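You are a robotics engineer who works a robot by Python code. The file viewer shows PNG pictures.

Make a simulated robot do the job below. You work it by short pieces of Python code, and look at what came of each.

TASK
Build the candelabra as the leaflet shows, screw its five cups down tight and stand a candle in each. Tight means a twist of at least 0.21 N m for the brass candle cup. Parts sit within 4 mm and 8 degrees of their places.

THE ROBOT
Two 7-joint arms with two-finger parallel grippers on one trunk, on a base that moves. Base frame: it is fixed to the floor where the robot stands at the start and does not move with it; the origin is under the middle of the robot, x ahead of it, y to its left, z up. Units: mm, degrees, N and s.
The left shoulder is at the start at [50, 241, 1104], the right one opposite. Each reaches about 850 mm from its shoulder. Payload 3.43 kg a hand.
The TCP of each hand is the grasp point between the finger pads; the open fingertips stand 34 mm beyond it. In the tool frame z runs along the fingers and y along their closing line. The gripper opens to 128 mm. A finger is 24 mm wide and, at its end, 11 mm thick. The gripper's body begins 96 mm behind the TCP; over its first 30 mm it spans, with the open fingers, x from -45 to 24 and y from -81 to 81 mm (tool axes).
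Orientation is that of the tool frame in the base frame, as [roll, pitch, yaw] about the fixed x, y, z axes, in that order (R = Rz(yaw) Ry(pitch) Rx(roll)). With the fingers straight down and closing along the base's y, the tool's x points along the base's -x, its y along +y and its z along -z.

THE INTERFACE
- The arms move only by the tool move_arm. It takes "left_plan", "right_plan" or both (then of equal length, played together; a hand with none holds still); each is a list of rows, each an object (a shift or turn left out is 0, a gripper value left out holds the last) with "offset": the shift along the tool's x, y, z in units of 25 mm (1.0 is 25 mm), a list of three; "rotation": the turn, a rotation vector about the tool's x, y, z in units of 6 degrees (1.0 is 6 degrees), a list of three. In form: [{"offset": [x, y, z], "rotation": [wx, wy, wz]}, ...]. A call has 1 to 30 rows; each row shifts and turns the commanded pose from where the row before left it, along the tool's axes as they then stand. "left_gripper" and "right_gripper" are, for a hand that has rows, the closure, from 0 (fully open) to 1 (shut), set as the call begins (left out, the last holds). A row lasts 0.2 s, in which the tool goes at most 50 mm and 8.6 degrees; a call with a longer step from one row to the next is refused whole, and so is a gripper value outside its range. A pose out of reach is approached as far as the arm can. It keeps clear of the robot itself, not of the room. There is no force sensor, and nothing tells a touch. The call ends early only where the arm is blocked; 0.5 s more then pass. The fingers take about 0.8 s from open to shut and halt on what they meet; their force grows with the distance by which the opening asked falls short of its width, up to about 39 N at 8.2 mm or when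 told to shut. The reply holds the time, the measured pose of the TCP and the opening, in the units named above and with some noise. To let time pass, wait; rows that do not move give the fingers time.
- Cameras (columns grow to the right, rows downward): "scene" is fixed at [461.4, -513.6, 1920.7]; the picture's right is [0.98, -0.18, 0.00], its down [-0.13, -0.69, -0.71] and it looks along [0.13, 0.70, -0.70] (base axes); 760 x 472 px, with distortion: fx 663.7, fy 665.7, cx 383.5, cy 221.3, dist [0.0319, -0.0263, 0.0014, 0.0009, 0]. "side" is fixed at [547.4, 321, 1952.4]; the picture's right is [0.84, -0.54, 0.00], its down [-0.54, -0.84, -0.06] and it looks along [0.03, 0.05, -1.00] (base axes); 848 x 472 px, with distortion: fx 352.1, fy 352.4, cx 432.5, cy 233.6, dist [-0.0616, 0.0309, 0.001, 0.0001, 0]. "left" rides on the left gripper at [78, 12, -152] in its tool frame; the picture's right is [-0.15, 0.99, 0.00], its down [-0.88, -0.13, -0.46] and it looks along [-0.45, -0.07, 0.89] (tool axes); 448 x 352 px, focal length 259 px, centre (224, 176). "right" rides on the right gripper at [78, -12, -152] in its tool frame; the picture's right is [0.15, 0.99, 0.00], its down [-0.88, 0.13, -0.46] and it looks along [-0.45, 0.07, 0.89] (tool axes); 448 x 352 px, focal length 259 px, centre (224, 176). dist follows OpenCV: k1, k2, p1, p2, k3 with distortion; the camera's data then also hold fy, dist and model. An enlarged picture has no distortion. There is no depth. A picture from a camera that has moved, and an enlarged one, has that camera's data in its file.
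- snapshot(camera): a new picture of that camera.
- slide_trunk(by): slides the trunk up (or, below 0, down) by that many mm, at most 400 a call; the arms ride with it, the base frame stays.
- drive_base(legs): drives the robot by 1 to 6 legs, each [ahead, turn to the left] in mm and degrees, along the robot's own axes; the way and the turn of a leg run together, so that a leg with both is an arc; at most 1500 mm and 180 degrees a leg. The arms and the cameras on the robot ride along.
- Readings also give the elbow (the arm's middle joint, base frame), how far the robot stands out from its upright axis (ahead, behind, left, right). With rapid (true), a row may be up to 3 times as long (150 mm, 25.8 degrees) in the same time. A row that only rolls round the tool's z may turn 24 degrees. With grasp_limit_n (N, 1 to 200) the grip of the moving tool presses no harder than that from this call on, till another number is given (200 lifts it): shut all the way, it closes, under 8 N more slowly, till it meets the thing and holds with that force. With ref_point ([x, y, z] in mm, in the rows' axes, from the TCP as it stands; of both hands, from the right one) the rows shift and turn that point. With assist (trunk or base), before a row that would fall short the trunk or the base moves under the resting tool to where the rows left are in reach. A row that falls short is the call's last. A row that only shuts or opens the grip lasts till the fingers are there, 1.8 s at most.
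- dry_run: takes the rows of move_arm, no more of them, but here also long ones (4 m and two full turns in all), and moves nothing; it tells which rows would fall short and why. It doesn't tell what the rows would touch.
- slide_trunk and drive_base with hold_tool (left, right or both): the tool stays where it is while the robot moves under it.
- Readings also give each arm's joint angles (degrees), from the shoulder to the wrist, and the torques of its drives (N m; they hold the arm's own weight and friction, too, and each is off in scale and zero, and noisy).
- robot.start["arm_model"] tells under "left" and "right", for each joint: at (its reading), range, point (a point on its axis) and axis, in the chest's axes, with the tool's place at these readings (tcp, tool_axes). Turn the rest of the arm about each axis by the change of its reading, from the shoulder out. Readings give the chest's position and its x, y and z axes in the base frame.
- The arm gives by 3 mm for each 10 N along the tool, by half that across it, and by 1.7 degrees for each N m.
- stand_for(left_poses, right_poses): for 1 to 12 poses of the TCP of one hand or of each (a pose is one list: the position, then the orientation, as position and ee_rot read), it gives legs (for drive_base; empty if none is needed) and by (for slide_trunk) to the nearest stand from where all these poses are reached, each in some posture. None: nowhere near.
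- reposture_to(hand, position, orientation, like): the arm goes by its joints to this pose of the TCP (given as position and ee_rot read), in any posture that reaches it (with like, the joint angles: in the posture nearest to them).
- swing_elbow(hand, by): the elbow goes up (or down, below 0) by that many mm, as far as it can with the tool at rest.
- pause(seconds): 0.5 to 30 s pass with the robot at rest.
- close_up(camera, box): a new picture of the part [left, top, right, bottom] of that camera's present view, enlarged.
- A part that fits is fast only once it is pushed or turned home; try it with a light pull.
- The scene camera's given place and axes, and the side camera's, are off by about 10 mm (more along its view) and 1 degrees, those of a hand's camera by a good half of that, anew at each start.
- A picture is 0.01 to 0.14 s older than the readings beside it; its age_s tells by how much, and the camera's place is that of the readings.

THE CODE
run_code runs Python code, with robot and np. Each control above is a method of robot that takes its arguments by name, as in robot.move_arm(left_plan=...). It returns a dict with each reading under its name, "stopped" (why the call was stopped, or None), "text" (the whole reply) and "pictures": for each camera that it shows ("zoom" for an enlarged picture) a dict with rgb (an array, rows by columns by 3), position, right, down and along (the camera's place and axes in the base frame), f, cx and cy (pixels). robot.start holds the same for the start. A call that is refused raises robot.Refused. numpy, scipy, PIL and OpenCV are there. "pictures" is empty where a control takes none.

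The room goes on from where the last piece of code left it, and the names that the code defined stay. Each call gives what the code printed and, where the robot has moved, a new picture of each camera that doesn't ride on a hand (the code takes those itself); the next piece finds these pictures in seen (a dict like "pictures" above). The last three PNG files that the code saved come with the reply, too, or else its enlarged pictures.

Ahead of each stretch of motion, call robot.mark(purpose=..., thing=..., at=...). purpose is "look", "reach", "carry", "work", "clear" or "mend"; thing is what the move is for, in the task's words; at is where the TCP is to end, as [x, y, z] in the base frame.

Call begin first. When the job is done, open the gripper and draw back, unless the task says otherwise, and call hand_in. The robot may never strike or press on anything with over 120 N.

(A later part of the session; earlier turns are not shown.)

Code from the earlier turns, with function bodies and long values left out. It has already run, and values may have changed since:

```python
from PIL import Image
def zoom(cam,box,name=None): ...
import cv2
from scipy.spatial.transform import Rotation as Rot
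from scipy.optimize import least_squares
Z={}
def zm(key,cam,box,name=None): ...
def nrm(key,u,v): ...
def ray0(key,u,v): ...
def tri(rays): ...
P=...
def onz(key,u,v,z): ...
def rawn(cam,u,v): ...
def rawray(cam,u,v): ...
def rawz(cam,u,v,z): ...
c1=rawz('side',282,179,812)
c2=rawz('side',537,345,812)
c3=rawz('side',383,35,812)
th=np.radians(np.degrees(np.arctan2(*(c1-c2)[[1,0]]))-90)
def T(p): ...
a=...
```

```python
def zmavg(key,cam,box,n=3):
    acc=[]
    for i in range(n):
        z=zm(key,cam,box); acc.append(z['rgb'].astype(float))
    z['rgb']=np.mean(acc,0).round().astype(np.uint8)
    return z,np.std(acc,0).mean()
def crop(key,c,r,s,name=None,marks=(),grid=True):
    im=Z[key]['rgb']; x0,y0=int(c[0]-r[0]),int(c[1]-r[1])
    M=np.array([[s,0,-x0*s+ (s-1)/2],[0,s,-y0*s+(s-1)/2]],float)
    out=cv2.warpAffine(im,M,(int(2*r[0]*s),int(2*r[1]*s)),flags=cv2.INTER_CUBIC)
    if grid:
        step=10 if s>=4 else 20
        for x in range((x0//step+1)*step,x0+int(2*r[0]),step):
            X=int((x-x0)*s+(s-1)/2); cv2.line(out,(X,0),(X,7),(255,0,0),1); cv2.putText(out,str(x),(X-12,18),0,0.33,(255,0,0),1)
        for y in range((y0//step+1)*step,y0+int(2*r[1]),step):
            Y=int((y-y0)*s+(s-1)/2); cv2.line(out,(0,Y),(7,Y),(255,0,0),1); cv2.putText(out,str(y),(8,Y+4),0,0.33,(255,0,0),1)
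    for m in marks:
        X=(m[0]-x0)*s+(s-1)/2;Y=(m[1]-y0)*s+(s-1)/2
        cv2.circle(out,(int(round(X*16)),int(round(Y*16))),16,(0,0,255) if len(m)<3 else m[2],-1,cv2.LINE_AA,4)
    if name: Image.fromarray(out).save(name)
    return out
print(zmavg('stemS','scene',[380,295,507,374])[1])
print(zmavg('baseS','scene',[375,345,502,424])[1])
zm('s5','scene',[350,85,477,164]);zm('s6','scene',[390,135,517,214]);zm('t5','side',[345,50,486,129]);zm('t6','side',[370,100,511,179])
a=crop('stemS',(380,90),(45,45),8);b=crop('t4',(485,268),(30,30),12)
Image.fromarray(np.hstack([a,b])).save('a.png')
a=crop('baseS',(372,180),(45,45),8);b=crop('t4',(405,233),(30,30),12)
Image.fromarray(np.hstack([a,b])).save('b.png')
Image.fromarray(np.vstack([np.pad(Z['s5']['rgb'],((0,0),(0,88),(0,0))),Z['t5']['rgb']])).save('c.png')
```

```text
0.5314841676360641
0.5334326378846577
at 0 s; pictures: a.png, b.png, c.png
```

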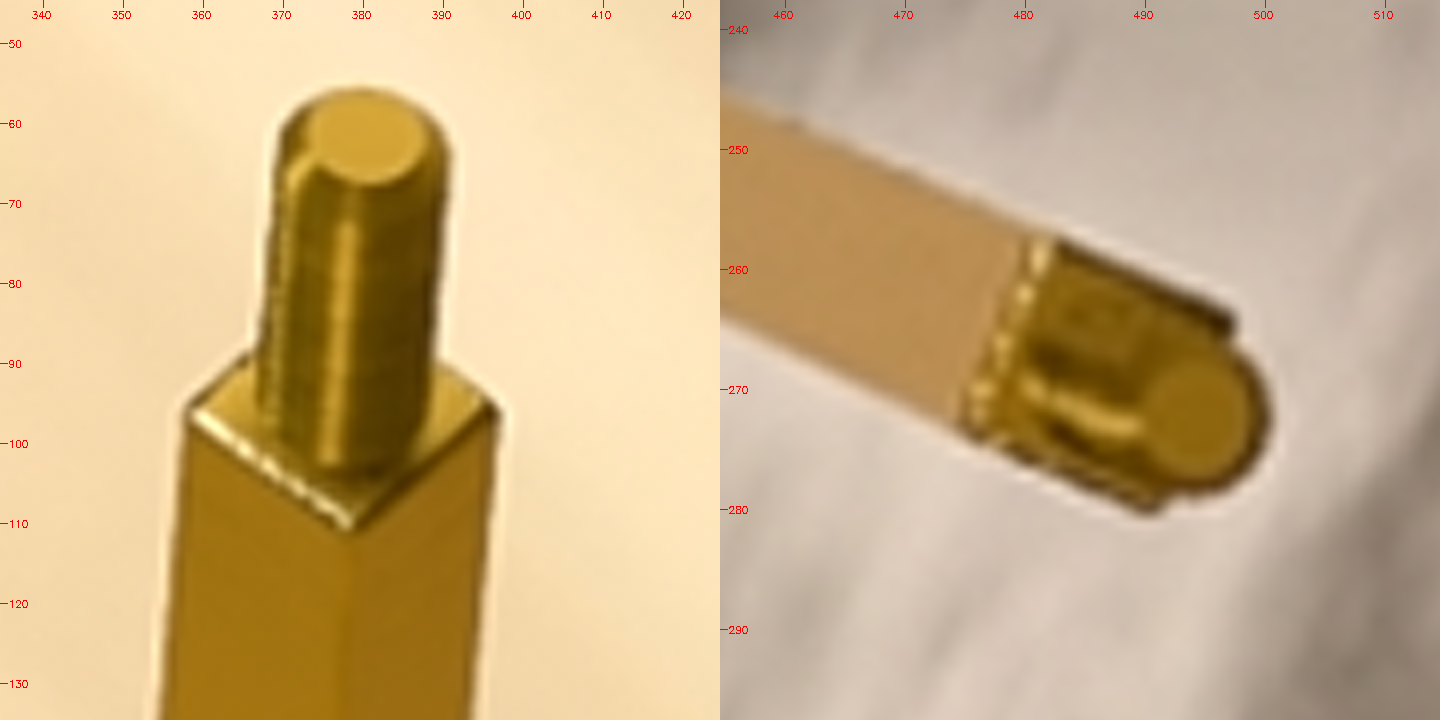

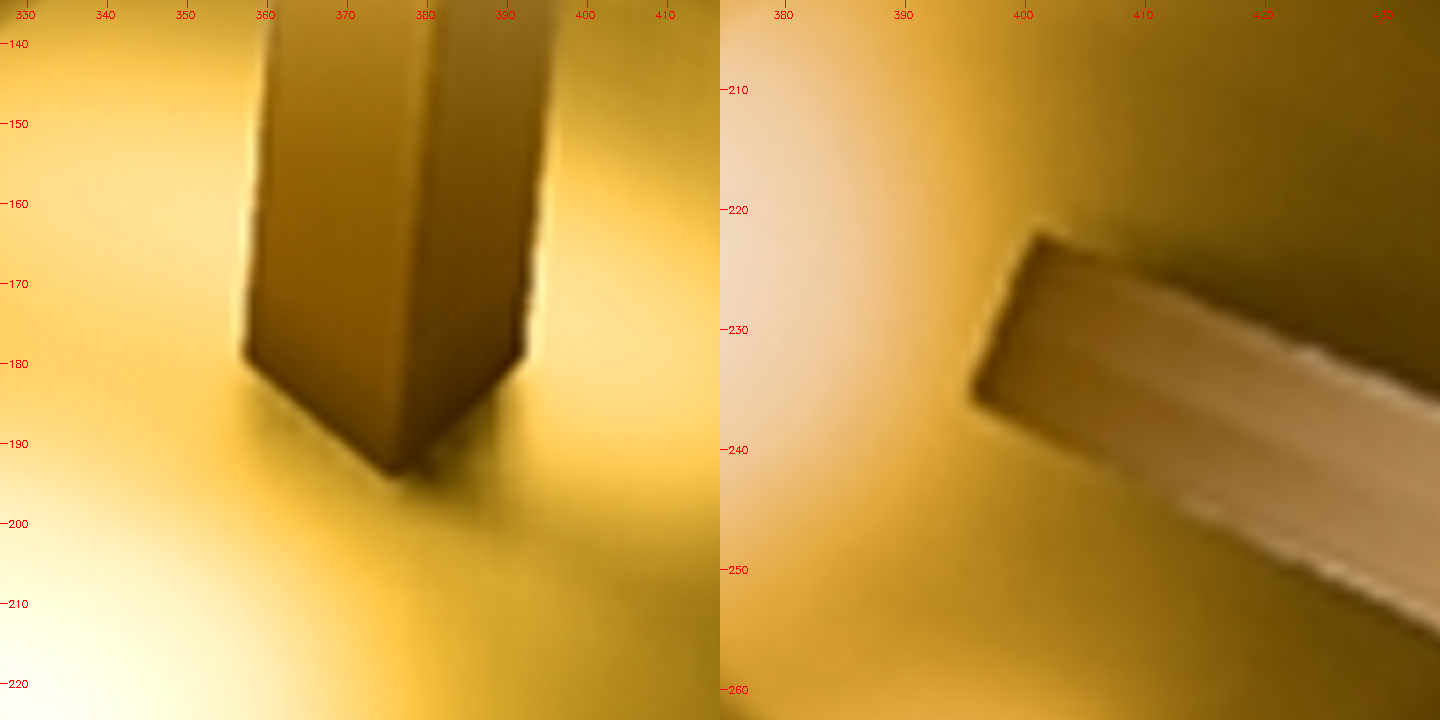

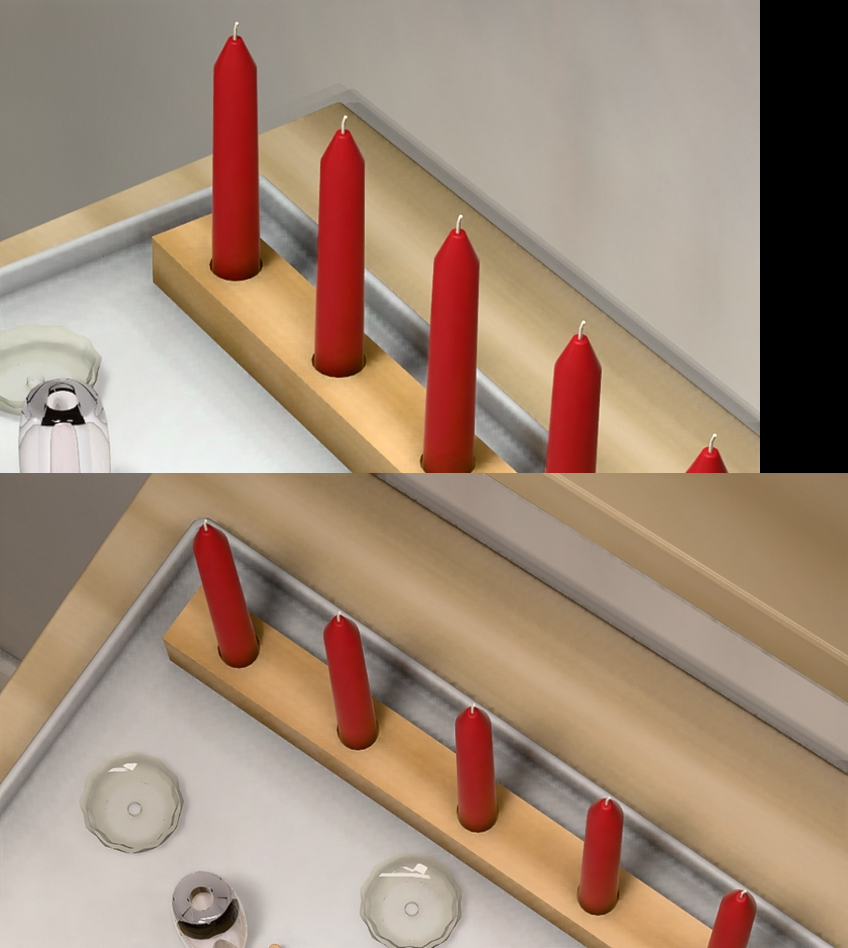

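```python
from scipy.ndimage import map_coordinates, gaussian_filter
CAL={'scene':np.zeros(6),'side':np.zeros(6),'left':np.zeros(6),'right':np.zeros(6)}
def campose(key,cal=None,dp=None):
    z=Z[key]; c=(cal or CAL)[z['cam']]
    R=np.stack([z['right'],z['down'],z['along']],1); U,_,Vt=np.linalg.svd(R);R=U@Vt
    C=np.array(z['position'],float)
    if 'pose' in z: C,R=z['pose']
    C=C+R@c[:3]; R=R@Rot.from_rotvec(np.radians(c[3:6])).as_matrix()
    return C,R
def proj(key,p,cal=None):
    z=Z[key];C,R=campose(key,cal);q=(np.asarray(p,float)-C)@R
    return np.stack([z['cx']+z['f']*q[...,0]/q[...,2],z['cy']+z['f']*q[...,1]/q[...,2]],-1)
def ray(key,u,v=None):
    if v is None: u,v=u
    C,R=campose(key);n=nrm(key,u,v);d=R@np.array([n[0],n[1],1]);return C,d/np.linalg.norm(d)
def onz(key,u,v,z):
    o,d=ray(key,u,v); return o+d*(z-o[2])/d[2]
def onzs(key,uv,z):
    C,R=campose(key);k=Z[key];uv=np.asarray(uv,float)
    d=np.stack([(uv[:,0]-k['cx'])/k['f'],(uv[:,1]-k['cy'])/k['f'],np.ones(len(uv))],1)@R.T
    return C+d*((z-C[2])/d[:,2])[:,None]
def fitcirc(key,c,rad,win=1.5,arcs=((0,360),),fixr=False,it=3,sig=0.8,pol=0):
    """c: 3D centre guess. returns centre (same z), radius, rms, edge px"""
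    im=gaussian_filter(Z[key]['rgb'].astype(float),(sig,sig,0)); c=np.array(c,float)
    ang=np.radians(np.concatenate([np.arange(a,b,3.0) for a,b in arcs]))
    e=np.stack([np.cos(ang),np.sin(ang),0*ang],1)
    for i in range(it):
        t=np.linspace(-win,win,41)
        pts=c+e[:,None,:]*(rad+t)[None,:,None]
        uv=proj(key,pts)
        prof=np.stack([map_coordinates(im[...,k],[uv[...,1],uv[...,0]],order=1,mode='nearest') for k in range(3)],-1)
        g=np.gradient(prof,axis=1)
        g=np.linalg.norm(g,axis=-1) if pol==0 else np.clip(pol*g.sum(-1),0,None)
        g=gaussian_filter(g,(0,1.0))
        j=g.argmax(1); ok=(j>0)&(j<40)&(g.max(1)>0.15*np.median(g.max(1)))
        jj=np.clip(j,1,39);ii=np.arange(len(j));den=g[ii,jj-1]-2*g[ii,jj]+g[ii,jj+1]
        off=np.where(den<0,0.5*(g[ii,jj-1]-g[ii,jj+1])/np.where(den<0,den,1),0)
        E=(c+e*(rad+t[jj]+off*(t[1]-t[0]))[:,None])[ok]
        f=lambda x: np.hypot(E[:,0]-x[0],E[:,1]-x[1])-(rad if fixr else x[2])
        s=least_squares(f,[c[0],c[1],rad],loss='cauchy',f_scale=0.12)
        c[:2]=s.x[:2]; rad=rad if fixr else s.x[2]; win=max(win*0.7,0.7)
    return c,rad,np.median(np.abs(s.fun)),proj(key,E)
F={} # name -> {key: px}
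VIS=[]
def feat(name,key,uv,z,rad,**k):
    c,r,e,E=fitcirc(key,onz(key,*uv,z),rad,**k)
    p=proj(key,c);F.setdefault(name,{})[key]=p
    rr=int(np.abs(E-p).max()*1.3)+4
    im=crop(key,p.round(),(rr,rr),110/rr,marks=list(E[::2])+[p],grid=False);im=cv2.resize(im,(220,220));cv2.putText(im,name+' '+key,(3,12),0,0.45,(255,0,0),1);VIS.append(im)
    print(name,key,p,'r %.2f e %.2f'%(r,e))
    return c,r
def sheet(name,n=6):
    L=VIS+[np.zeros((220,220,3),np.uint8)]*(-len(VIS)%n)
    Image.fromarray(np.vstack([np.hstack(L[i:i+n]) for i in range(0,len(L),n)])).save(name);VIS.clear()
# cups inner rim
for n,k,uv in (('cup1','s1',(222,197)),('cup1','t1',(211,227)),('cup2','s2',(104,154)),('cup2','t2',(139,277)),('cup3','s2',(348,207)),('cup3','t2',(324,260)),('cup4','s3',(355,187)),('cup5','s3',(437,358)),('cup5','t2',(690,85))):
    feat(n,k,uv,851,11.5,pol=1,win=2)
Image.fromarray(np.vstack([np.pad(Z['s6']['rgb'],((0,0),(0,88),(0,0))),Z['t6']['rgb']])).save('c.png')
for n,k,uv in (('shub','s1',(187,343)),('shub','t1',(251,359)),('lhub','s2',(713,197)),('lhub','s3',(245,379)),('lhub','t2',(548,131))):
    feat(n,k,uv,833,13,pol=-1,win=2)
for n,k,uv in (('sA','s1',(93,184)),('sA','t1',(115,258)),('sB','s1',(269,417)),('sB','s2',(90,58)),('sB','t1',(361,438)),('sB','t2',(86,198)),('lA','s2',(426,301)),('lA','t2',(416,330)),('lB','s3',(495,202))):
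    feat(n,k,uv,859,12,pol=0,win=2)
sheet('a.png')
```

```text
cup1 s1 [221.06 196.94] r 12.04 e 0.19
cup1 t1 [211.1  228.07] r 12.51 e 0.07
cup2 s2 [103.8  155.08] r 12.50 e 0.08
cup2 t2 [138.6  277.51] r 12.41 e 0.07
cup3 s2 [347.84 207.72] r 12.51 e 0.06
cup3 t2 [324.31 260.75] r 12.42 e 0.07
cup4 s3 [354.54 187.16] r 12.47 e 0.09
cup5 s3 [437.4  359.44] r 12.58 e 0.06
cup5 t2 [689.42  84.81] r 12.44 e 0.06
shub s1 [184.71 343.6 ] r 12.43 e 0.22
shub t1 [250.45 358.22] r 14.09 e 0.06
lhub s2 [717.03 198.36] r 12.99 e 0.21
lhub s3 [246.67 377.63] r 13.68 e 0.15
lhub t2 [547.66 130.35] r 14.17 e 0.05
sA s1 [ 92.36 181.38] r 11.85 e 0.15
sA t1 [114.1  257.02] r 12.10 e 0.07
sB s1 [268.8  414.33] r 11.66 e 0.11
sB s2 [89.41 55.95] r 11.69 e 0.13
sB t1 [359.64 437.5 ] r 11.93 e 0.13
sB t2 [ 84.95 198.2 ] r 11.94 e 0.10
lA s2 [426.08 300.89] r 12.22 e 0.08
lA t2 [415.85 329.93] r 11.83 e 0.12
lB s3 [495.17 200.09] r 11.79 e 0.17
at 0 s; pictures: c.png, a.png
```

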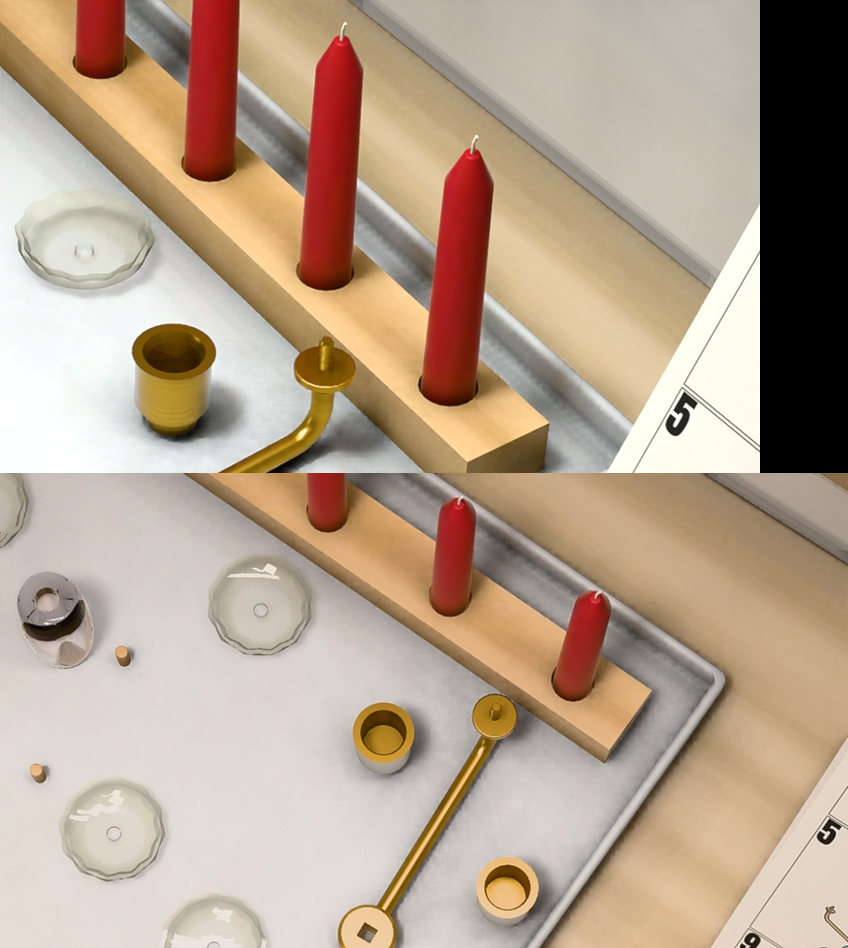

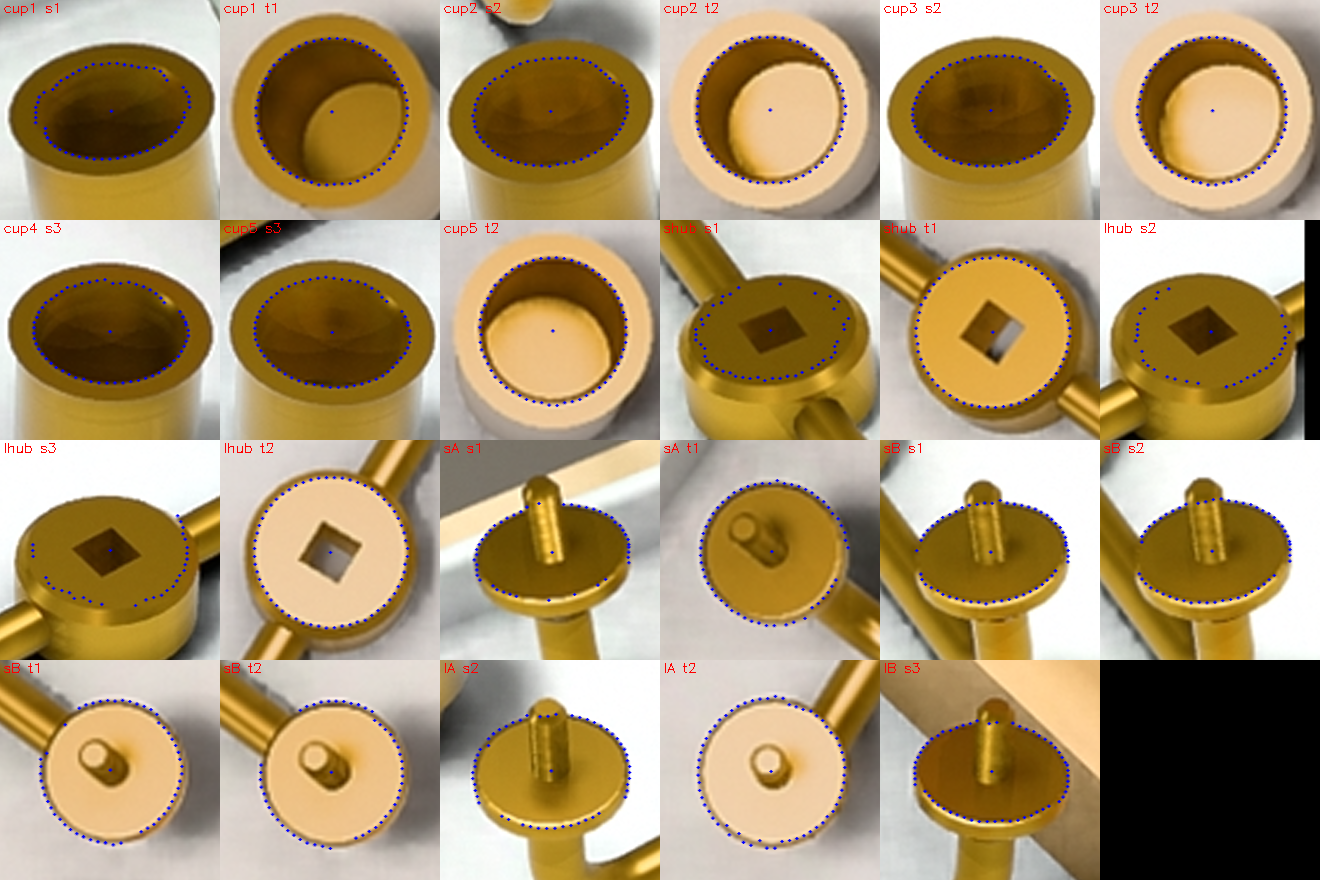

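```python
zm('L0a','left',[215,150,335,250],'a.png');zm('L0b','left',[340,90,448,200]);zm('L0c','left',[115,135,190,194])
zm('gS','scene',[180,160,307,239]);zm('gT','side',[270,200,411,279]);zm('gT2','side',[350,350,491,429]);zm('gS2','scene',[210,390,337,469])
Image.fromarray(np.vstack([np.hstack([Z['L0b']['rgb'],Z['L0c']['rgb']])])).save('b.png')
Image.fromarray(np.vstack([np.hstack([Z['gS']['rgb'][:473],Z['gT']['rgb'][:473]]),np.hstack([Z['gS2']['rgb'][:473],Z['gT2']['rgb'][:473]])])).save('c.png')
print(Z['L0a']['rgb'].shape,Z['L0a']['f'],Z['L0b']['f'])
```

```text
(352, 448, 3) 911.0 828.2
at 0 s; pictures: a.png, b.png, c.png
```

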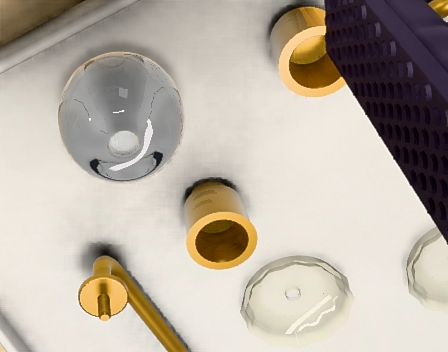

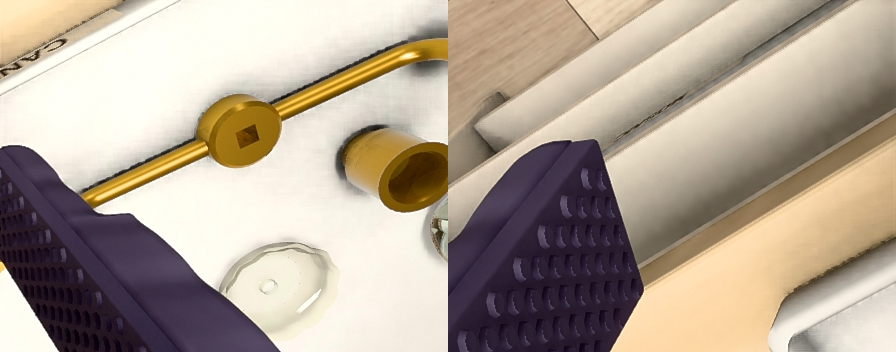

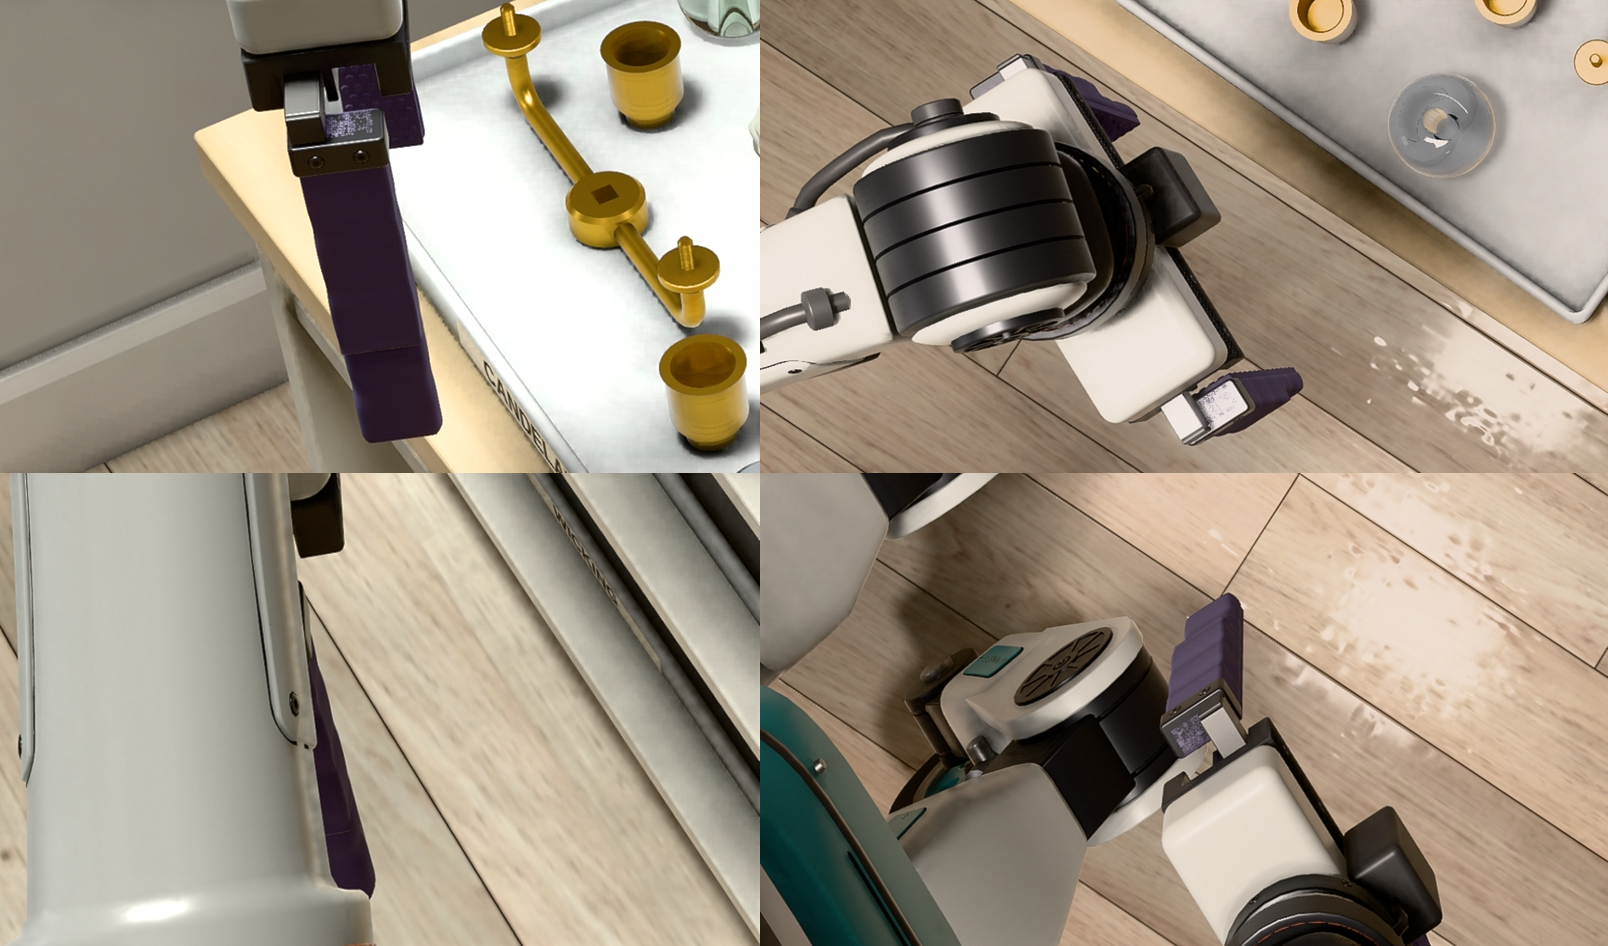

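```python
def Rof(rpy): return Rot.from_euler('xyz',rpy,degrees=True).as_matrix()
def toolpose(r,h): return np.array(r[h+'_position'],float),Rof(r[h+'_ee_rot'])
def tips(w):
    return np.array([[sx*12,sy*(w/2+t),34] for sy in(-1,1) for t in (0,) for sx in(1,-1)],float)
zm('L0d','left',[275,120,350,179])
pl,Rl=np.array([363.2,474.0,1051.6]),Rof([-180,0,180]);pr,Rr=toolpose(robot.start,'right')
tl=pl+tips(128)@Rl.T; tr=pr+tips(128)@Rr.T
a=crop('L0c',(160,200),(110,110),3,marks=proj('L0c',tl));b=crop('L0d',(230,170),(110,110),3,marks=proj('L0d',tl))
Image.fromarray(np.hstack([a,b])).save('a.png')
a=crop('gS',(400,400),(66,66),5,marks=proj('gS',tl));b=crop('gT2',(460,150),(66,66),5,marks=proj('gT2',tr));c=crop('gT',(510,380),(66,66),5,marks=proj('gT',tl))
Image.fromarray(np.hstack([a,b,c])).save('b.png')
for k,t in (('L0c',tl),('L0d',tl),('gS',tl),('gT',tl),('gT2',tr)): print(k,proj(k,t))
```

```text
L0c [[ 145.66  111.29]
 [ 196.72  272.46]
 [1140.89  -26.2 ]
 [1141.02  148.97]]
L0d [[-808.94  200.79]
 [-757.88  361.96]
 [ 186.29   63.3 ]
 [ 186.42  238.47]]
gS [[345.85 417.57]
 [422.02 407.73]
 [334.5  153.93]
 [405.68 145.35]]
gT [[497.96 405.61]
 [543.44 376.22]
 [346.28 165.77]
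 [391.58 136.81]]
gT2 [[614.94 434.69]
 [661.91 403.14]
 [452.11 177.11]
 [498.85 146.05]]
at 0 s; pictures: a.png, b.png
```

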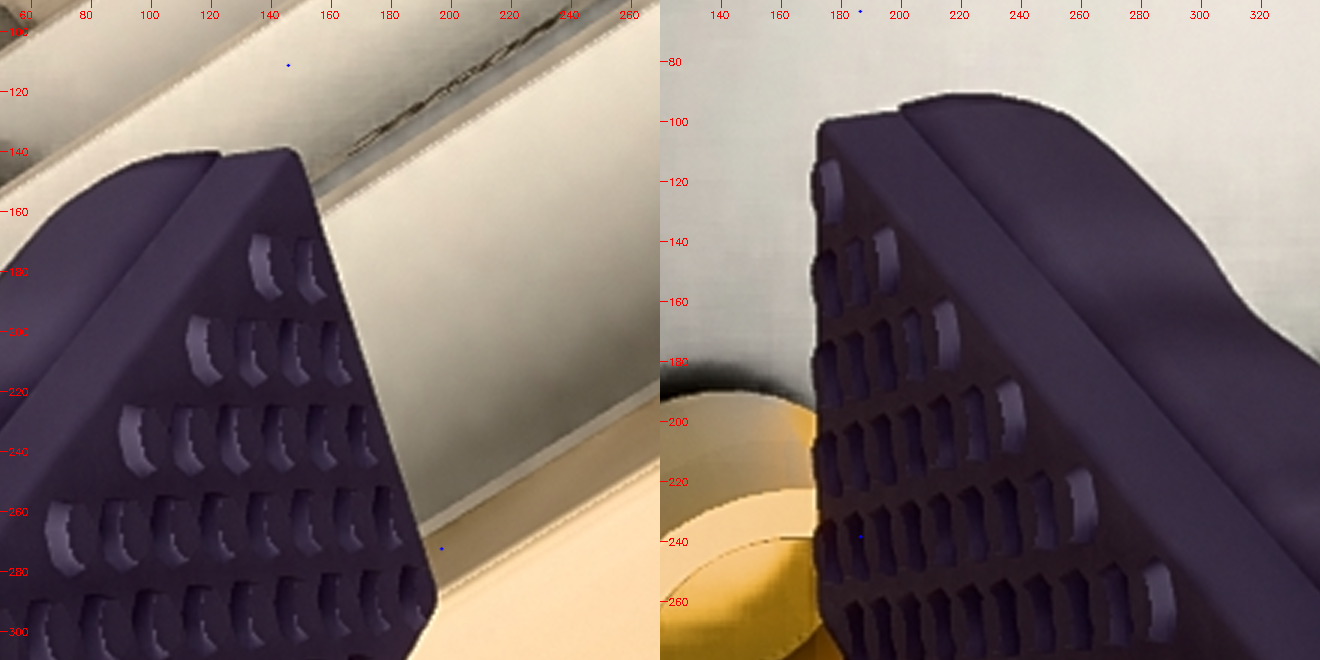

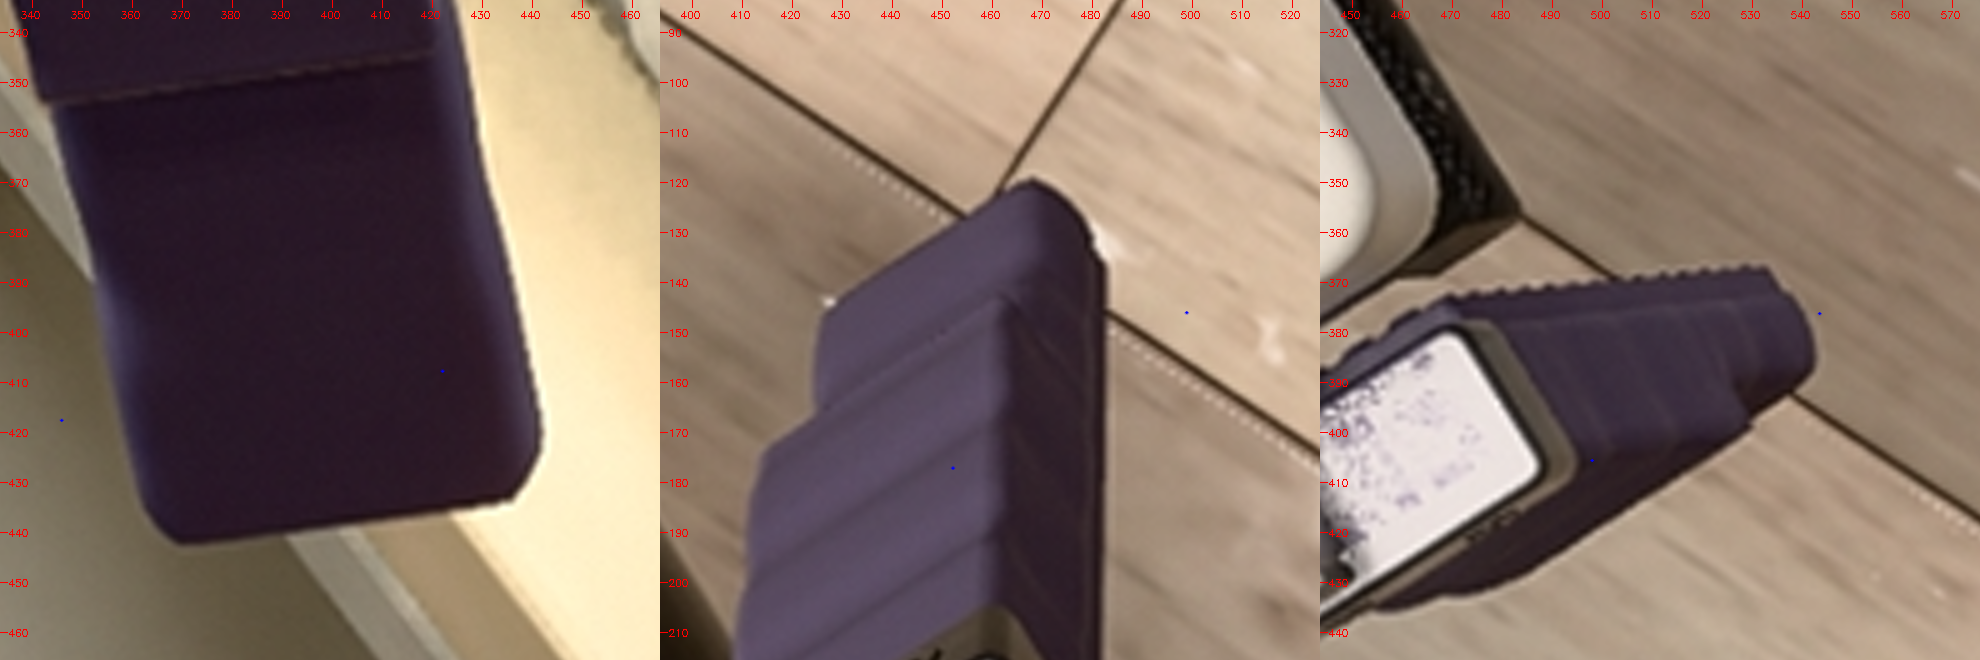

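```python
feat('cup4','t6',(383,261),851,12.4,pol=1,win=2);feat('cup5','t6',(507,414),851,12.4,pol=1,win=2);feat('lB','t6',(494,243),859,12,win=2)
feat('cup1','s1',(221.5,196.5),851,16.5,win=1.5,arcs=((-60,240),))
feat('cup3','L0a',(221,240),851,12.4,pol=1,win=2);feat('lA','L0a',(103,297),859,12,win=2)
feat('stem','stemS',(380.3,61.6),1056,2.1,win=0.7,pol=-1);feat('stem','t4',(494.2,272.2),1056,2.1,win=0.7,pol=-1)
for n,k,uv,z,r in (('blue','s2',(179,287),863,6.3),('blue','t2',(255,391),863,6.3),('blue','L0a',(123,143),863,6.3),('green','s1',(305,88),859,6.3),('green','t1',(216,98),859,6.3),('pink','s1',(660,102),880,6.3),('pink','t1',(497,40),880,6.3),
  ('d1','s1',(402,294),819,3.7),('d1','t1',(367,234),819,3.7),('d1','L0b',(267,286),819,3.7),('d2','s1',(622,393),819,3.7),('d2','t1',(563,272),819,3.7),('d3','s2',(505,176),819,3.7),('d3','t2',(393,147),819,3.7),('d3','L0a',(292,294),819,3.7),
  ('d4','s3',(271,93),819,3.7),('d4','t6',(261,137),819,3.7),('d5','t1',(709,50),819,3.7),('peg1','s1',(561,296),831,3.8),('peg1','t1',(486,209),831,3.8),('peg2','s1',(728,225),831,3.8),('peg2','t1',(571,92),831,3.8)):
    feat(n,k,uv,z,r,win=1.2)
sheet('a.png')
Image.fromarray(np.hstack([crop('s1',(187,343),(25,25),8),crop('s2',(713,197),(25,25),8),crop('L0b',(247,136),(25,25),8)])).save('b.png')
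```

```text
cup4 t6 [383.02 259.39] r 12.51 e 0.07
cup5 t6 [506.9  414.44] r 12.47 e 0.05
lB t6 [493.51 242.63] r 11.86 e 0.17
cup1 s1 [221.32 196.16] r 16.63 e 0.07
cup3 L0a [221.42 240.96] r 12.55 e 0.06
lA L0a [102.76 297.55] r 12.10 e 0.15
stem stemS [380.24  61.83] r 1.94 e 0.04
stem t4 [493.63 272.33] r 1.87 e 0.07
blue s2 [178.3  286.44] r 5.68 e 0.16
blue t2 [254.25 389.14] r 6.45 e 0.13
blue L0a [123.72 143.69] r 6.58 e 0.10
green s1 [306.12  88.35] r 5.83 e 0.15
green t1 [216.74  96.25] r 5.97 e 0.15
pink s1 [659.99 101.94] r 6.54 e 0.14
pink t1 [496.08  39.06] r 6.45 e 0.13
d1 s1 [400.52 294.74] r 3.79 e 0.11
d1 t1 [366.68 233.6 ] r 3.14 e 0.09
d1 L0b [265.97 284.81] r 3.95 e 0.14
d2 s1 [620.45 394.1 ] r 3.73 e 0.14
d2 t1 [562.93 271.78] r 3.19 e 0.07
d3 s2 [504.85 175.86] r 4.17 e 0.18
d3 t2 [392.54 146.04] r 3.95 e 0.08
d3 L0a [293.06 295.01] r 3.97 e 0.15
d4 s3 [271.29  90.69] r 4.02 e 0.15
d4 t6 [260.36 136.93] r 3.18 e 0.08
d5 t1 [709.23  49.77] r 3.15 e 0.07
peg1 s1 [560.2  296.67] r 3.46 e 0.07
peg1 t1 [484.85 208.26] r 3.42 e 0.12
peg2 s1 [727.92 225.99] r 3.47 e 0.08
peg2 t1 [570.27  90.75] r 3.42 e 0.11
at 0 s; pictures: a.png, b.png
```

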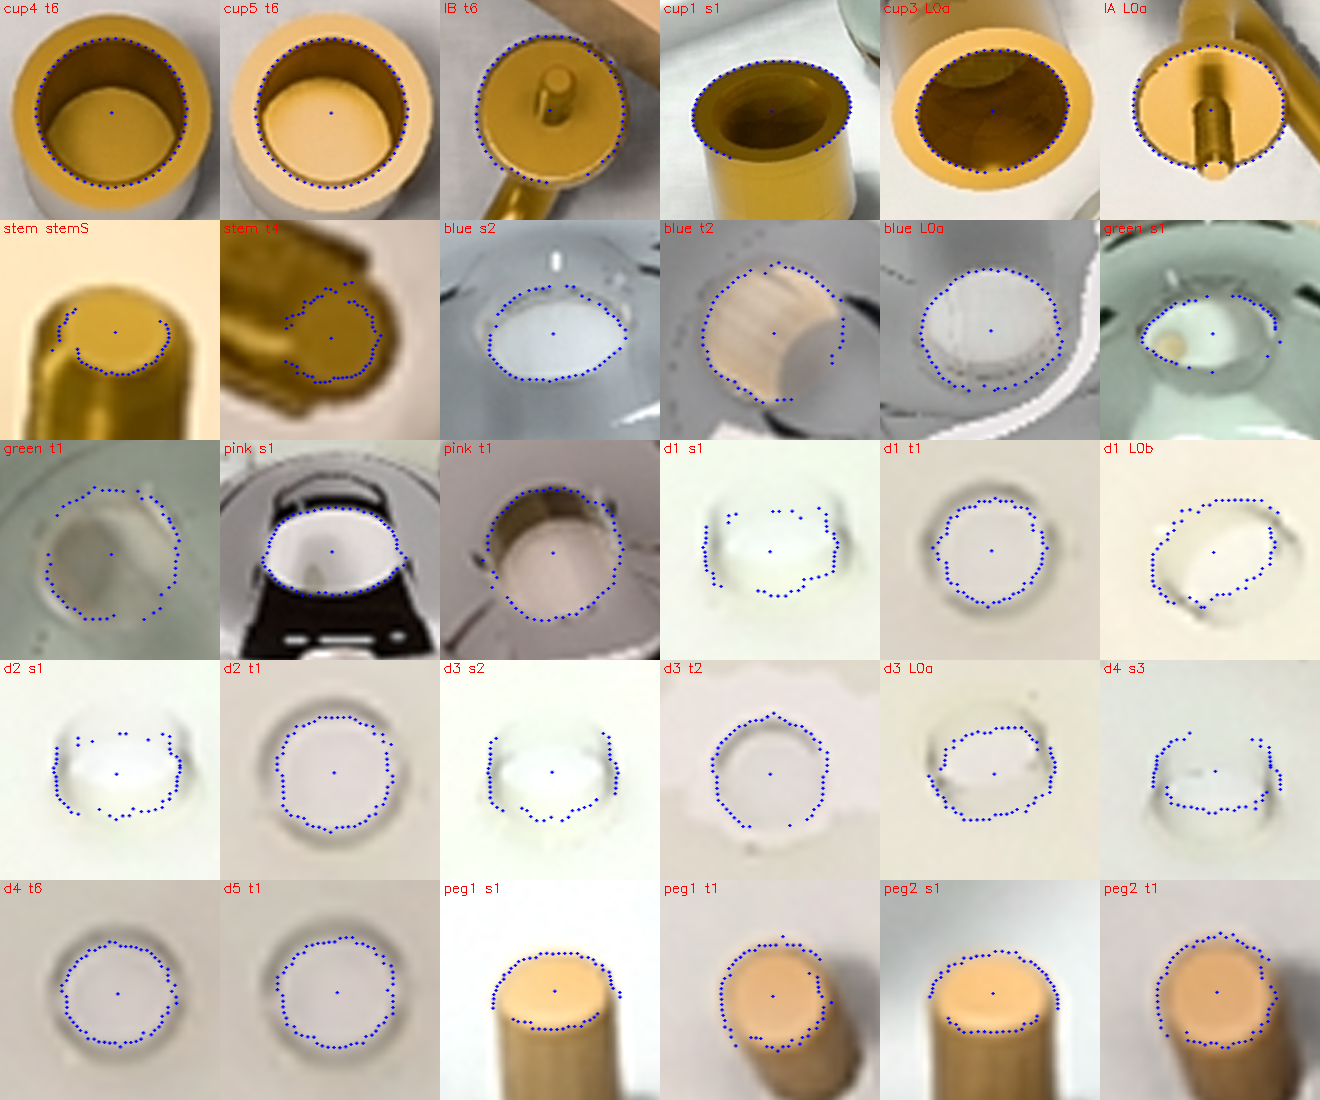

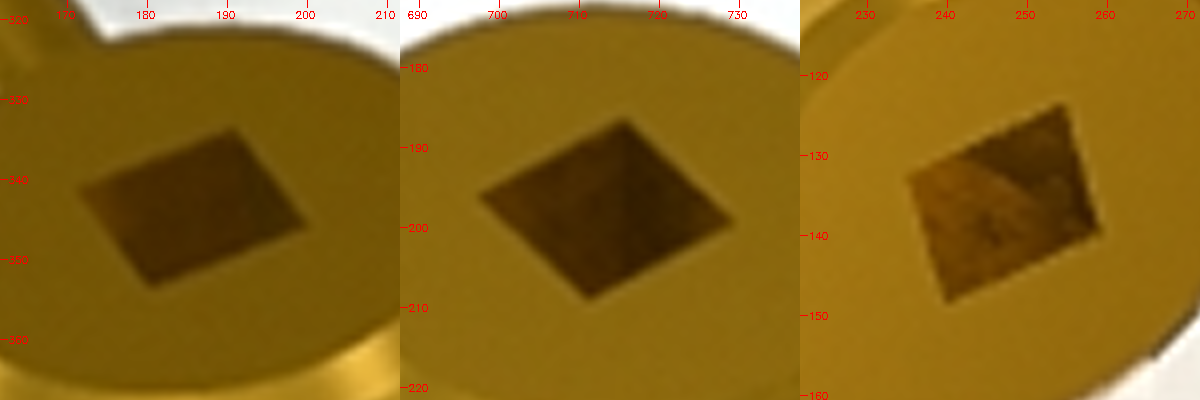

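```python
F['shub']['s1']=np.array([185.8,343.5]);F['lhub']['s2']=np.array([713.55,197.7]);F['shub']['L0b']=np.array([247.3,136.1]);F['lhub'].pop('s3')
F['foot']={'baseS':np.array([374.75,179.25]),'t4':np.array([405.5,231.6])}
F['stem']['t4']=np.array([494.0,272.3])
SIG={n:0.25 for n in F}
for n in ('blue','green','pink','foot'): SIG[n]=0.7
for n in ('d1','d2','d3','d4','d5','sA','sB','lA','lB'): SIG[n]=0.45
# hand stations: name -> (hand, p, R);  pictures belong to stations
ST={'L0':('left',pl.copy(),Rl.copy()),'R0':('right',pr.copy(),Rr.copy())}
for k in ('L0a','L0b','L0c','L0d'): Z[k]['st']='L0'
MOUNT={}
def nommount(h):
    s=1 if h=='left' else -1
    al=np.array([-0.4506,-0.0657*s,0.8903]);rt=np.array([-0.1453*s,0.9894,0]);al/=np.linalg.norm(al);rt-=al*(rt@al);rt/=np.linalg.norm(rt)
    return np.array([78,12*s,-152.]),np.stack([rt,np.cross(al,rt),al],1)
for h in ('left','right'): MOUNT[h]=nommount(h)
# tool-fixed observations: (key, station, sx, sy, width, px, sigma_mm)
TO=[('L0c','L0',1,-1,128,(147.5,138.5),.2),('L0c','L0',-1,-1,128,(195.5,290),.2),('L0d','L0',1,1,128,(172.5,99.5),.2),('L0d','L0',-1,1,128,(172.5,264),.25),
    ('gT','L0',-1,-1,128,(533,367),.7),('gT2','R0',-1,1,128,(483,137),1.0),('gS','L0',0,-1,128+13,(403.5,437.7),1.5)]
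LEVEL=[(['cup1','cup2','cup3','cup4','cup5'],.15),(['shub','lhub'],.3),(['d1','d2','d3','d4','d5'],.2),(['peg1','peg2'],.2),(['sA','sB'],.5),(['lA','lB'],.5)]
PLUMB=[('stem','foot',.3)]
PT={}; STD={}; FING=np.array([11.3,0.5,34.0])
def stpose(s,d=None):
    h,p,R=ST[s]; d=STD.get(s,np.zeros(6)) if d is None else d
    return p+d[:3],Rot.from_rotvec(np.radians(d[3:])).as_matrix()@R
def campose(key,cal=None,std=None):
    z=Z[key]; c=(cal or CAL)[z['cam']]
    if 'st' in z:
        p,Rt=stpose(z['st'],None if std is None else std[z['st']]); m,Rm=MOUNT[z['cam']]
        C=p+Rt@m;R=Rt@Rm
    else:
        if 'R0' not in z:
            R=np.stack([z['right'],z['down'],z['along']],1); U,_,Vt=np.linalg.svd(R);z['R0']=U@Vt
        R=z['R0'];C=np.array(z['position'],float)
    return C+R@c[:3], R@Rot.from_rotvec(np.radians(c[3:6])).as_matrix()
EXTRA=[]
def BA(verbose=True,sp=0.6,sr=0.12):
    global FING
    names=list(F);sts=list(ST);cams=['scene','side','left','right']
    for n in names:
        if n not in PT:
            rs=[ray(k,uv) for k,uv in F[n].items()]
            PT[n]=tri(rs)[0] if len({Z[k].get('st',Z[k]['cam']) for k in F[n]})>1 else onz(list(F[n])[0],*list(F[n].values())[0],819)
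    x0=np.concatenate([CAL[c] for c in cams]+[STD.get(s,np.zeros(6)) for s in sts]+[FING]+[PT[n] for n in names])
    keys={k for n in names for k in F[n]}|{t[0] for t in TO}
    def unpack(x):
        cal={c:x[6*i:6*i+6] for i,c in enumerate(cams)};o=24
        std={s:x[o+6*i:o+6*i+6] for i,s in enumerate(sts)};o+=6*len(sts)
        return cal,std,x[o:o+3],{n:x[o+3+3*i:o+6+3*i] for i,n in enumerate(names)}
    def res(x,lab=None):
        cal,std,fg,pt=unpack(x);cp={k:campose(k,cal,std) for k in keys};r=[]
        def ob(k,p,uv,s,l):
            C,R=cp[k];q=(p-C)@R;n=nrm(k,*uv);e=q[:2]-n*q[2];r.extend(e/s)
            if lab is not None: lab.append((l,k,e))
        for n in names:
            for k,uv in F[n].items(): ob(k,pt[n],uv,SIG.get(n,.25),n)
        for k,s,sx,sy,w,uv,sg in TO:
            p,R=stpose(s,std[s]);ob(k,p+R@np.array([sx*fg[0],sy*(w/2+fg[1]),fg[2]]),uv,sg,'tip')
        nob=len(r)
        for c in cams:
            s=np.array([7,7,12,.7,.7,.7])*(1 if c in('scene','side') else .55);r.extend(cal[c]/s)
        for s in sts: r.extend(std[s]/np.array([sp,sp,sp,sr,sr,sr]))
        r.extend((fg-[11.5,.4,34])/[.5,.4,.5])
        for L,s in LEVEL:
            zz=np.array([pt[n][2] for n in L]);r.extend((zz-zz.mean())/s)
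        for a,b,s in PLUMB: r.extend((pt[a]-pt[b])[:2]/s)
        for f in EXTRA: r.extend(np.atleast_1d(f(pt,std)))
        return np.array(r)
    s=least_squares(res,x0,loss='soft_l1',f_scale=2.0,x_scale='jac')
    cal,std,FING,pt=unpack(s.x);CAL.update(cal);STD.update(std);PT.update(pt)
    cov=np.linalg.pinv(s.jac.T@s.jac);sd=unpack(np.sqrt(np.diag(cov)))
    lab=[];res(s.x,lab)
    if verbose:
        print('cost',2*s.cost,len(s.fun)-len(s.x))
        for c in cams: print(c,cal[c],sd[0][c])
        print('fing',FING)
        for k in sts: print(k,std[k])
        if verbose>1:
            for n in names: print(n,pt[n],sd[3][n],T(pt[n]))
        print('big:',[(l,k,e.round(2).tolist()) for l,k,e in lab if np.linalg.norm(e)>0.6])
BA(2)
```

```text
cost 23.307159546601245 73
scene [ 3.26  0.74 14.57  0.04 -0.52  0.36] [2.53 2.82 4.65 0.11 0.12 0.12]
side [ 4.45  0.05 -1.65 -0.19 -0.01 -0.3 ] [3.   2.92 3.25 0.16 0.17 0.14]
left [ 1.1  -2.22 -4.37  0.13 -0.06 -0.39] [0.91 0.87 1.07 0.23 0.23 0.09]
right [ 0. -0. -0.  0. -0.  0.] [3.85 3.85 6.6  0.39 0.38 0.39]
fing [11.57  0.31 33.99]
L0 [ 0.05  0.05 -0.01 -0.    0.01 -0.  ]
R0 [-0.1  -0.04  0.03  0.    0.    0.  ]
cup1 [448.79 767.3  861.33] [1.31 2.08 2.05] [723.23 516.82 861.33]
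cup2 [457.09 577.37 861.36] [1.01 1.35 2.04] [653.17 340.09 861.36]
cup3 [543.53 532.32 861.32] [1.15 1.15 2.03] [713.64 263.64 861.32]
cup4 [745.08 613.54 861.32] [1.91 1.58 2.05] [930.79 255.38 861.32]
cup5 [755.24 507.28 861.33] [1.83 1.3  2.05] [896.62 154.25 861.33]
shub [427.19 702.78 841.31] [1.15 1.86 2.19] [677.14 466.77 841.31]
lhub [681.71 530.99 841.3 ] [1.6  1.3  2.18] [839.2  205.95 841.3 ]
sA [397.76 779.25 867.69] [1.29 2.24 2.18] [681.54 548.59 867.69]
sB [456.42 626.23 867.72] [1.09 1.56 2.13] [672.53 384.96 867.72]
lA [564.37 474.6  867.02] [1.17 1.07 2.05] [709.06 202.45 867.02]
lB [798.73 587.93 867.2 ] [2.11 1.65 2.12] [969.27 210.08 867.2 ]
stem [ 672.25  132.43 1063.02] [1.34 1.3  1.68] [ 667.66 -153.93 1063.02]
blue [477.63 492.66 873.81] [1.02 1.08 2.02] [637.29 254.39 873.81]
green [489.46 824.72 866.18] [1.56 2.67 2.74] [783.81 552.6  866.18]
pink [630.56 762.02 886.27] [1.8  2.35 2.63] [886.96 437.7  886.27]
d1 [515.9  731.77 827.36] [1.4  2.09 2.34] [769.95 456.97 827.36]
d2 [595.8  655.22 827.38] [1.51 1.74 2.34] [811.58 354.44 827.38]
d3 [608.16 571.87 827.46] [1.44 1.43 2.34] [788.79 273.32 827.46]
d4 [731.35 717.8  827.48] [2.05 2.02 2.34] [960.87 356.14 827.48]
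d5 [731.36 717.35 827.42] [2.07 2.01 2.35] [960.7  355.73 827.42]
peg1 [578.67 705.15 838.27] [1.5  1.86 2.27] [816.36 407.01 838.27]
peg2 [653.04 735.37 838.27] [1.78 1.99 2.27] [896.58 404.19 838.27]
foot [672.29 132.43 860.53] [1.37 1.32 2.45] [ 667.69 -153.94  860.53]
big: [('d3', 'L0a', [-0.32, -0.66]), ('d4', 's3', [0.0, 0.78]), ('tip', 'gS', [-0.15, -1.18])]
at 0 s; pictures: none, as the robot has not moved
```

```python
F.pop('d5');PT.pop('d5')
feat('d5','t5',(135,336),827.4,3.3,win=1.0)
PT['d5']=onz('t5',*F['d5']['t5'],827.4);print('d5',PT['d5'],T(PT['d5']))
# candle tips (top of the cone) and holes
CT={'c1':(('s5',235.5,37),('t5',206,54)),'c2':(('s5',343,131),('t5',338.5,145)),'c3':(('s5',458.5,230),('t5',473,236)),'c4':(('s6',341,38),('t6',459,29)),'c5':(('s6',472,151),('t6',596,123))}
for n,v in CT.items():
    p,e=tri([ray(*a) for a in v]);print(n,p,T(p),np.round(e,2))
print('block corners',[tri([ray(*a),ray(*b)]) for a,b in ((('s6',548,424),('t6',651,217)),(('s6',467,463),('t6',608,281)),(('s5',152,237),('t5',164,168)))])
# stem square
for k,uvs,z in (('stemS',((357.7,96),(378.5,111),(397.3,96.3)),1048.5),('baseS',((357,179.5),(375.7,194.3),(392.5,179)),860.5),('t4',((481.8,256.8),(474.7,274.3),(491.3,280.8),(498,264)),1048.5)):
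    q=onzs(k,uvs,z);d=np.diff(q,axis=0);print(k,np.linalg.norm(d,axis=1),np.degrees(np.arctan2(d[:,1],d[:,0]))%90, (q[0]+q[2])/2)
for k,uvs in (('s1',((171.3,341.3),(190.8,333.3),(200.3,345.7),(180.7,353.8))),('s2',((697.5,196),(715.7,186.3),(729.7,199.3),(711.3,209.3))),('L0b',((235,132.7),(254.8,123.3),(259.5,139.7),(240,148.7)))):
    q=onzs(k,uvs+uvs[:1],841.3);d=np.diff(q,axis=0);print(k,np.linalg.norm(d,axis=1),np.degrees(np.arctan2(d[:,1],d[:,0]))%90)
for a,b in (('sA','sB'),('lB','lA')):
    d=PT[a]-PT[b];print(a,np.linalg.norm(d)/2,np.degrees(np.arctan2(d[1],d[0])),(PT[a]+PT[b])/2)
def ringpts(c,r,z,n=48):
    a=np.linspace(0,2*np.pi,n,endpoint=False);return np.stack([c[0]+r*np.cos(a),c[1]+r*np.sin(a),0*a+z],1)
def axis_marks(key,c,zs): return list(proj(key,np.array([[c[0],c[1],z] for z in zs])))
a=crop('s2',(348,235),(70,70),5,marks=axis_marks('s2',PT['cup3'],np.arange(825.3,862,6))+list(proj('s2',ringpts(PT['cup3'],15,850)))+list(proj('s2',ringpts(PT['cup3'],9,825.3))))
b=crop('s1',(400,282),(87.5,87.5),4,marks=list(proj('s1',ringpts(PT['d1'],27,836)))+axis_marks('s1',PT['d1'],[825.3,830.3,835.3]))
Image.fromarray(np.hstack([a,b])).save('a.png')
a=crop('s2',(185,330),(87.5,87.5),4,marks=axis_marks('s2',PT['blue'],np.arange(825.3,876,10))+list(proj('s2',ringpts(PT['blue'],26,850))))
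b=crop('s1',(310,125),(70,70),5,marks=axis_marks('s1',PT['green'],np.arange(825.3,870,10))+list(proj('s1',ringpts(PT['green'],22,846))))
c=crop('s1',(662,158),(87.5,87.5),4,marks=axis_marks('s1',PT['pink'],np.arange(825.3,890,10))+list(proj('s1',ringpts(PT['pink'],17,856))))
Image.fromarray(np.hstack([a,b,c])).save('b.png');VIS.clear()
```

```text
d5 t5 [134.26 335.67] r 3.05 e 0.11
d5 [630.84 850.59 827.4 ] [923.42 518.42 827.4 ]
c1 [727.29 887.09 967.18] [1026.36  512.3   967.18] [0.02 0.02]
c2 [757.76 812.11 966.93] [1023.53  431.42  966.93] [0.15 0.15]
c3 [788.7  736.68 967.36] [1020.93  349.93  967.36] [0.32 0.32]
c4 [818.52 660.63 968.03] [1017.05  268.33  968.03] [0.22 0.22]
c5 [849.18 585.6  967.97] [1014.37  187.33  967.97] [0.13 0.13]
block corners [(array([881.94, 558.34, 848.32]), [np.float64(0.2622086266301613), np.float64(0.2622086266303755)]), (array([843.45, 540.84, 850.71]), [np.float64(0.7014360302513668), np.float64(0.7014360302514372)]), (array([693.61, 911.24, 851.13]), [np.float64(0.027359043525032933), np.float64(0.027359043525059492)])]
stemS [7.36 7.3 ] [35.62 31.89] [ 672.22  132.12 1048.5 ]
baseS [7.48 7.57] [35.48 34.02] [672.16 132.41 860.5 ]
t4 [8.09 7.61 7.75] [34.42 35.97 34.74] [ 672.3   132.37 1048.5 ]
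s1 [8.69 8.77 8.72 8.78] [22.23 21.35 22.32 21.15]
s2 [8.65 8.7  8.77 8.76] [25.76 26.06 26.16 25.22]
L0b [8.87 8.8  8.79 8.72] [21.6  21.44 21.1  21.99]
sA 81.94007873163523 110.97729550722377 [427.09 702.74 867.7 ]
lB 130.1610594803018 25.807594881756845 [681.55 531.27 867.11]
at 0 s; pictures: a.png
```

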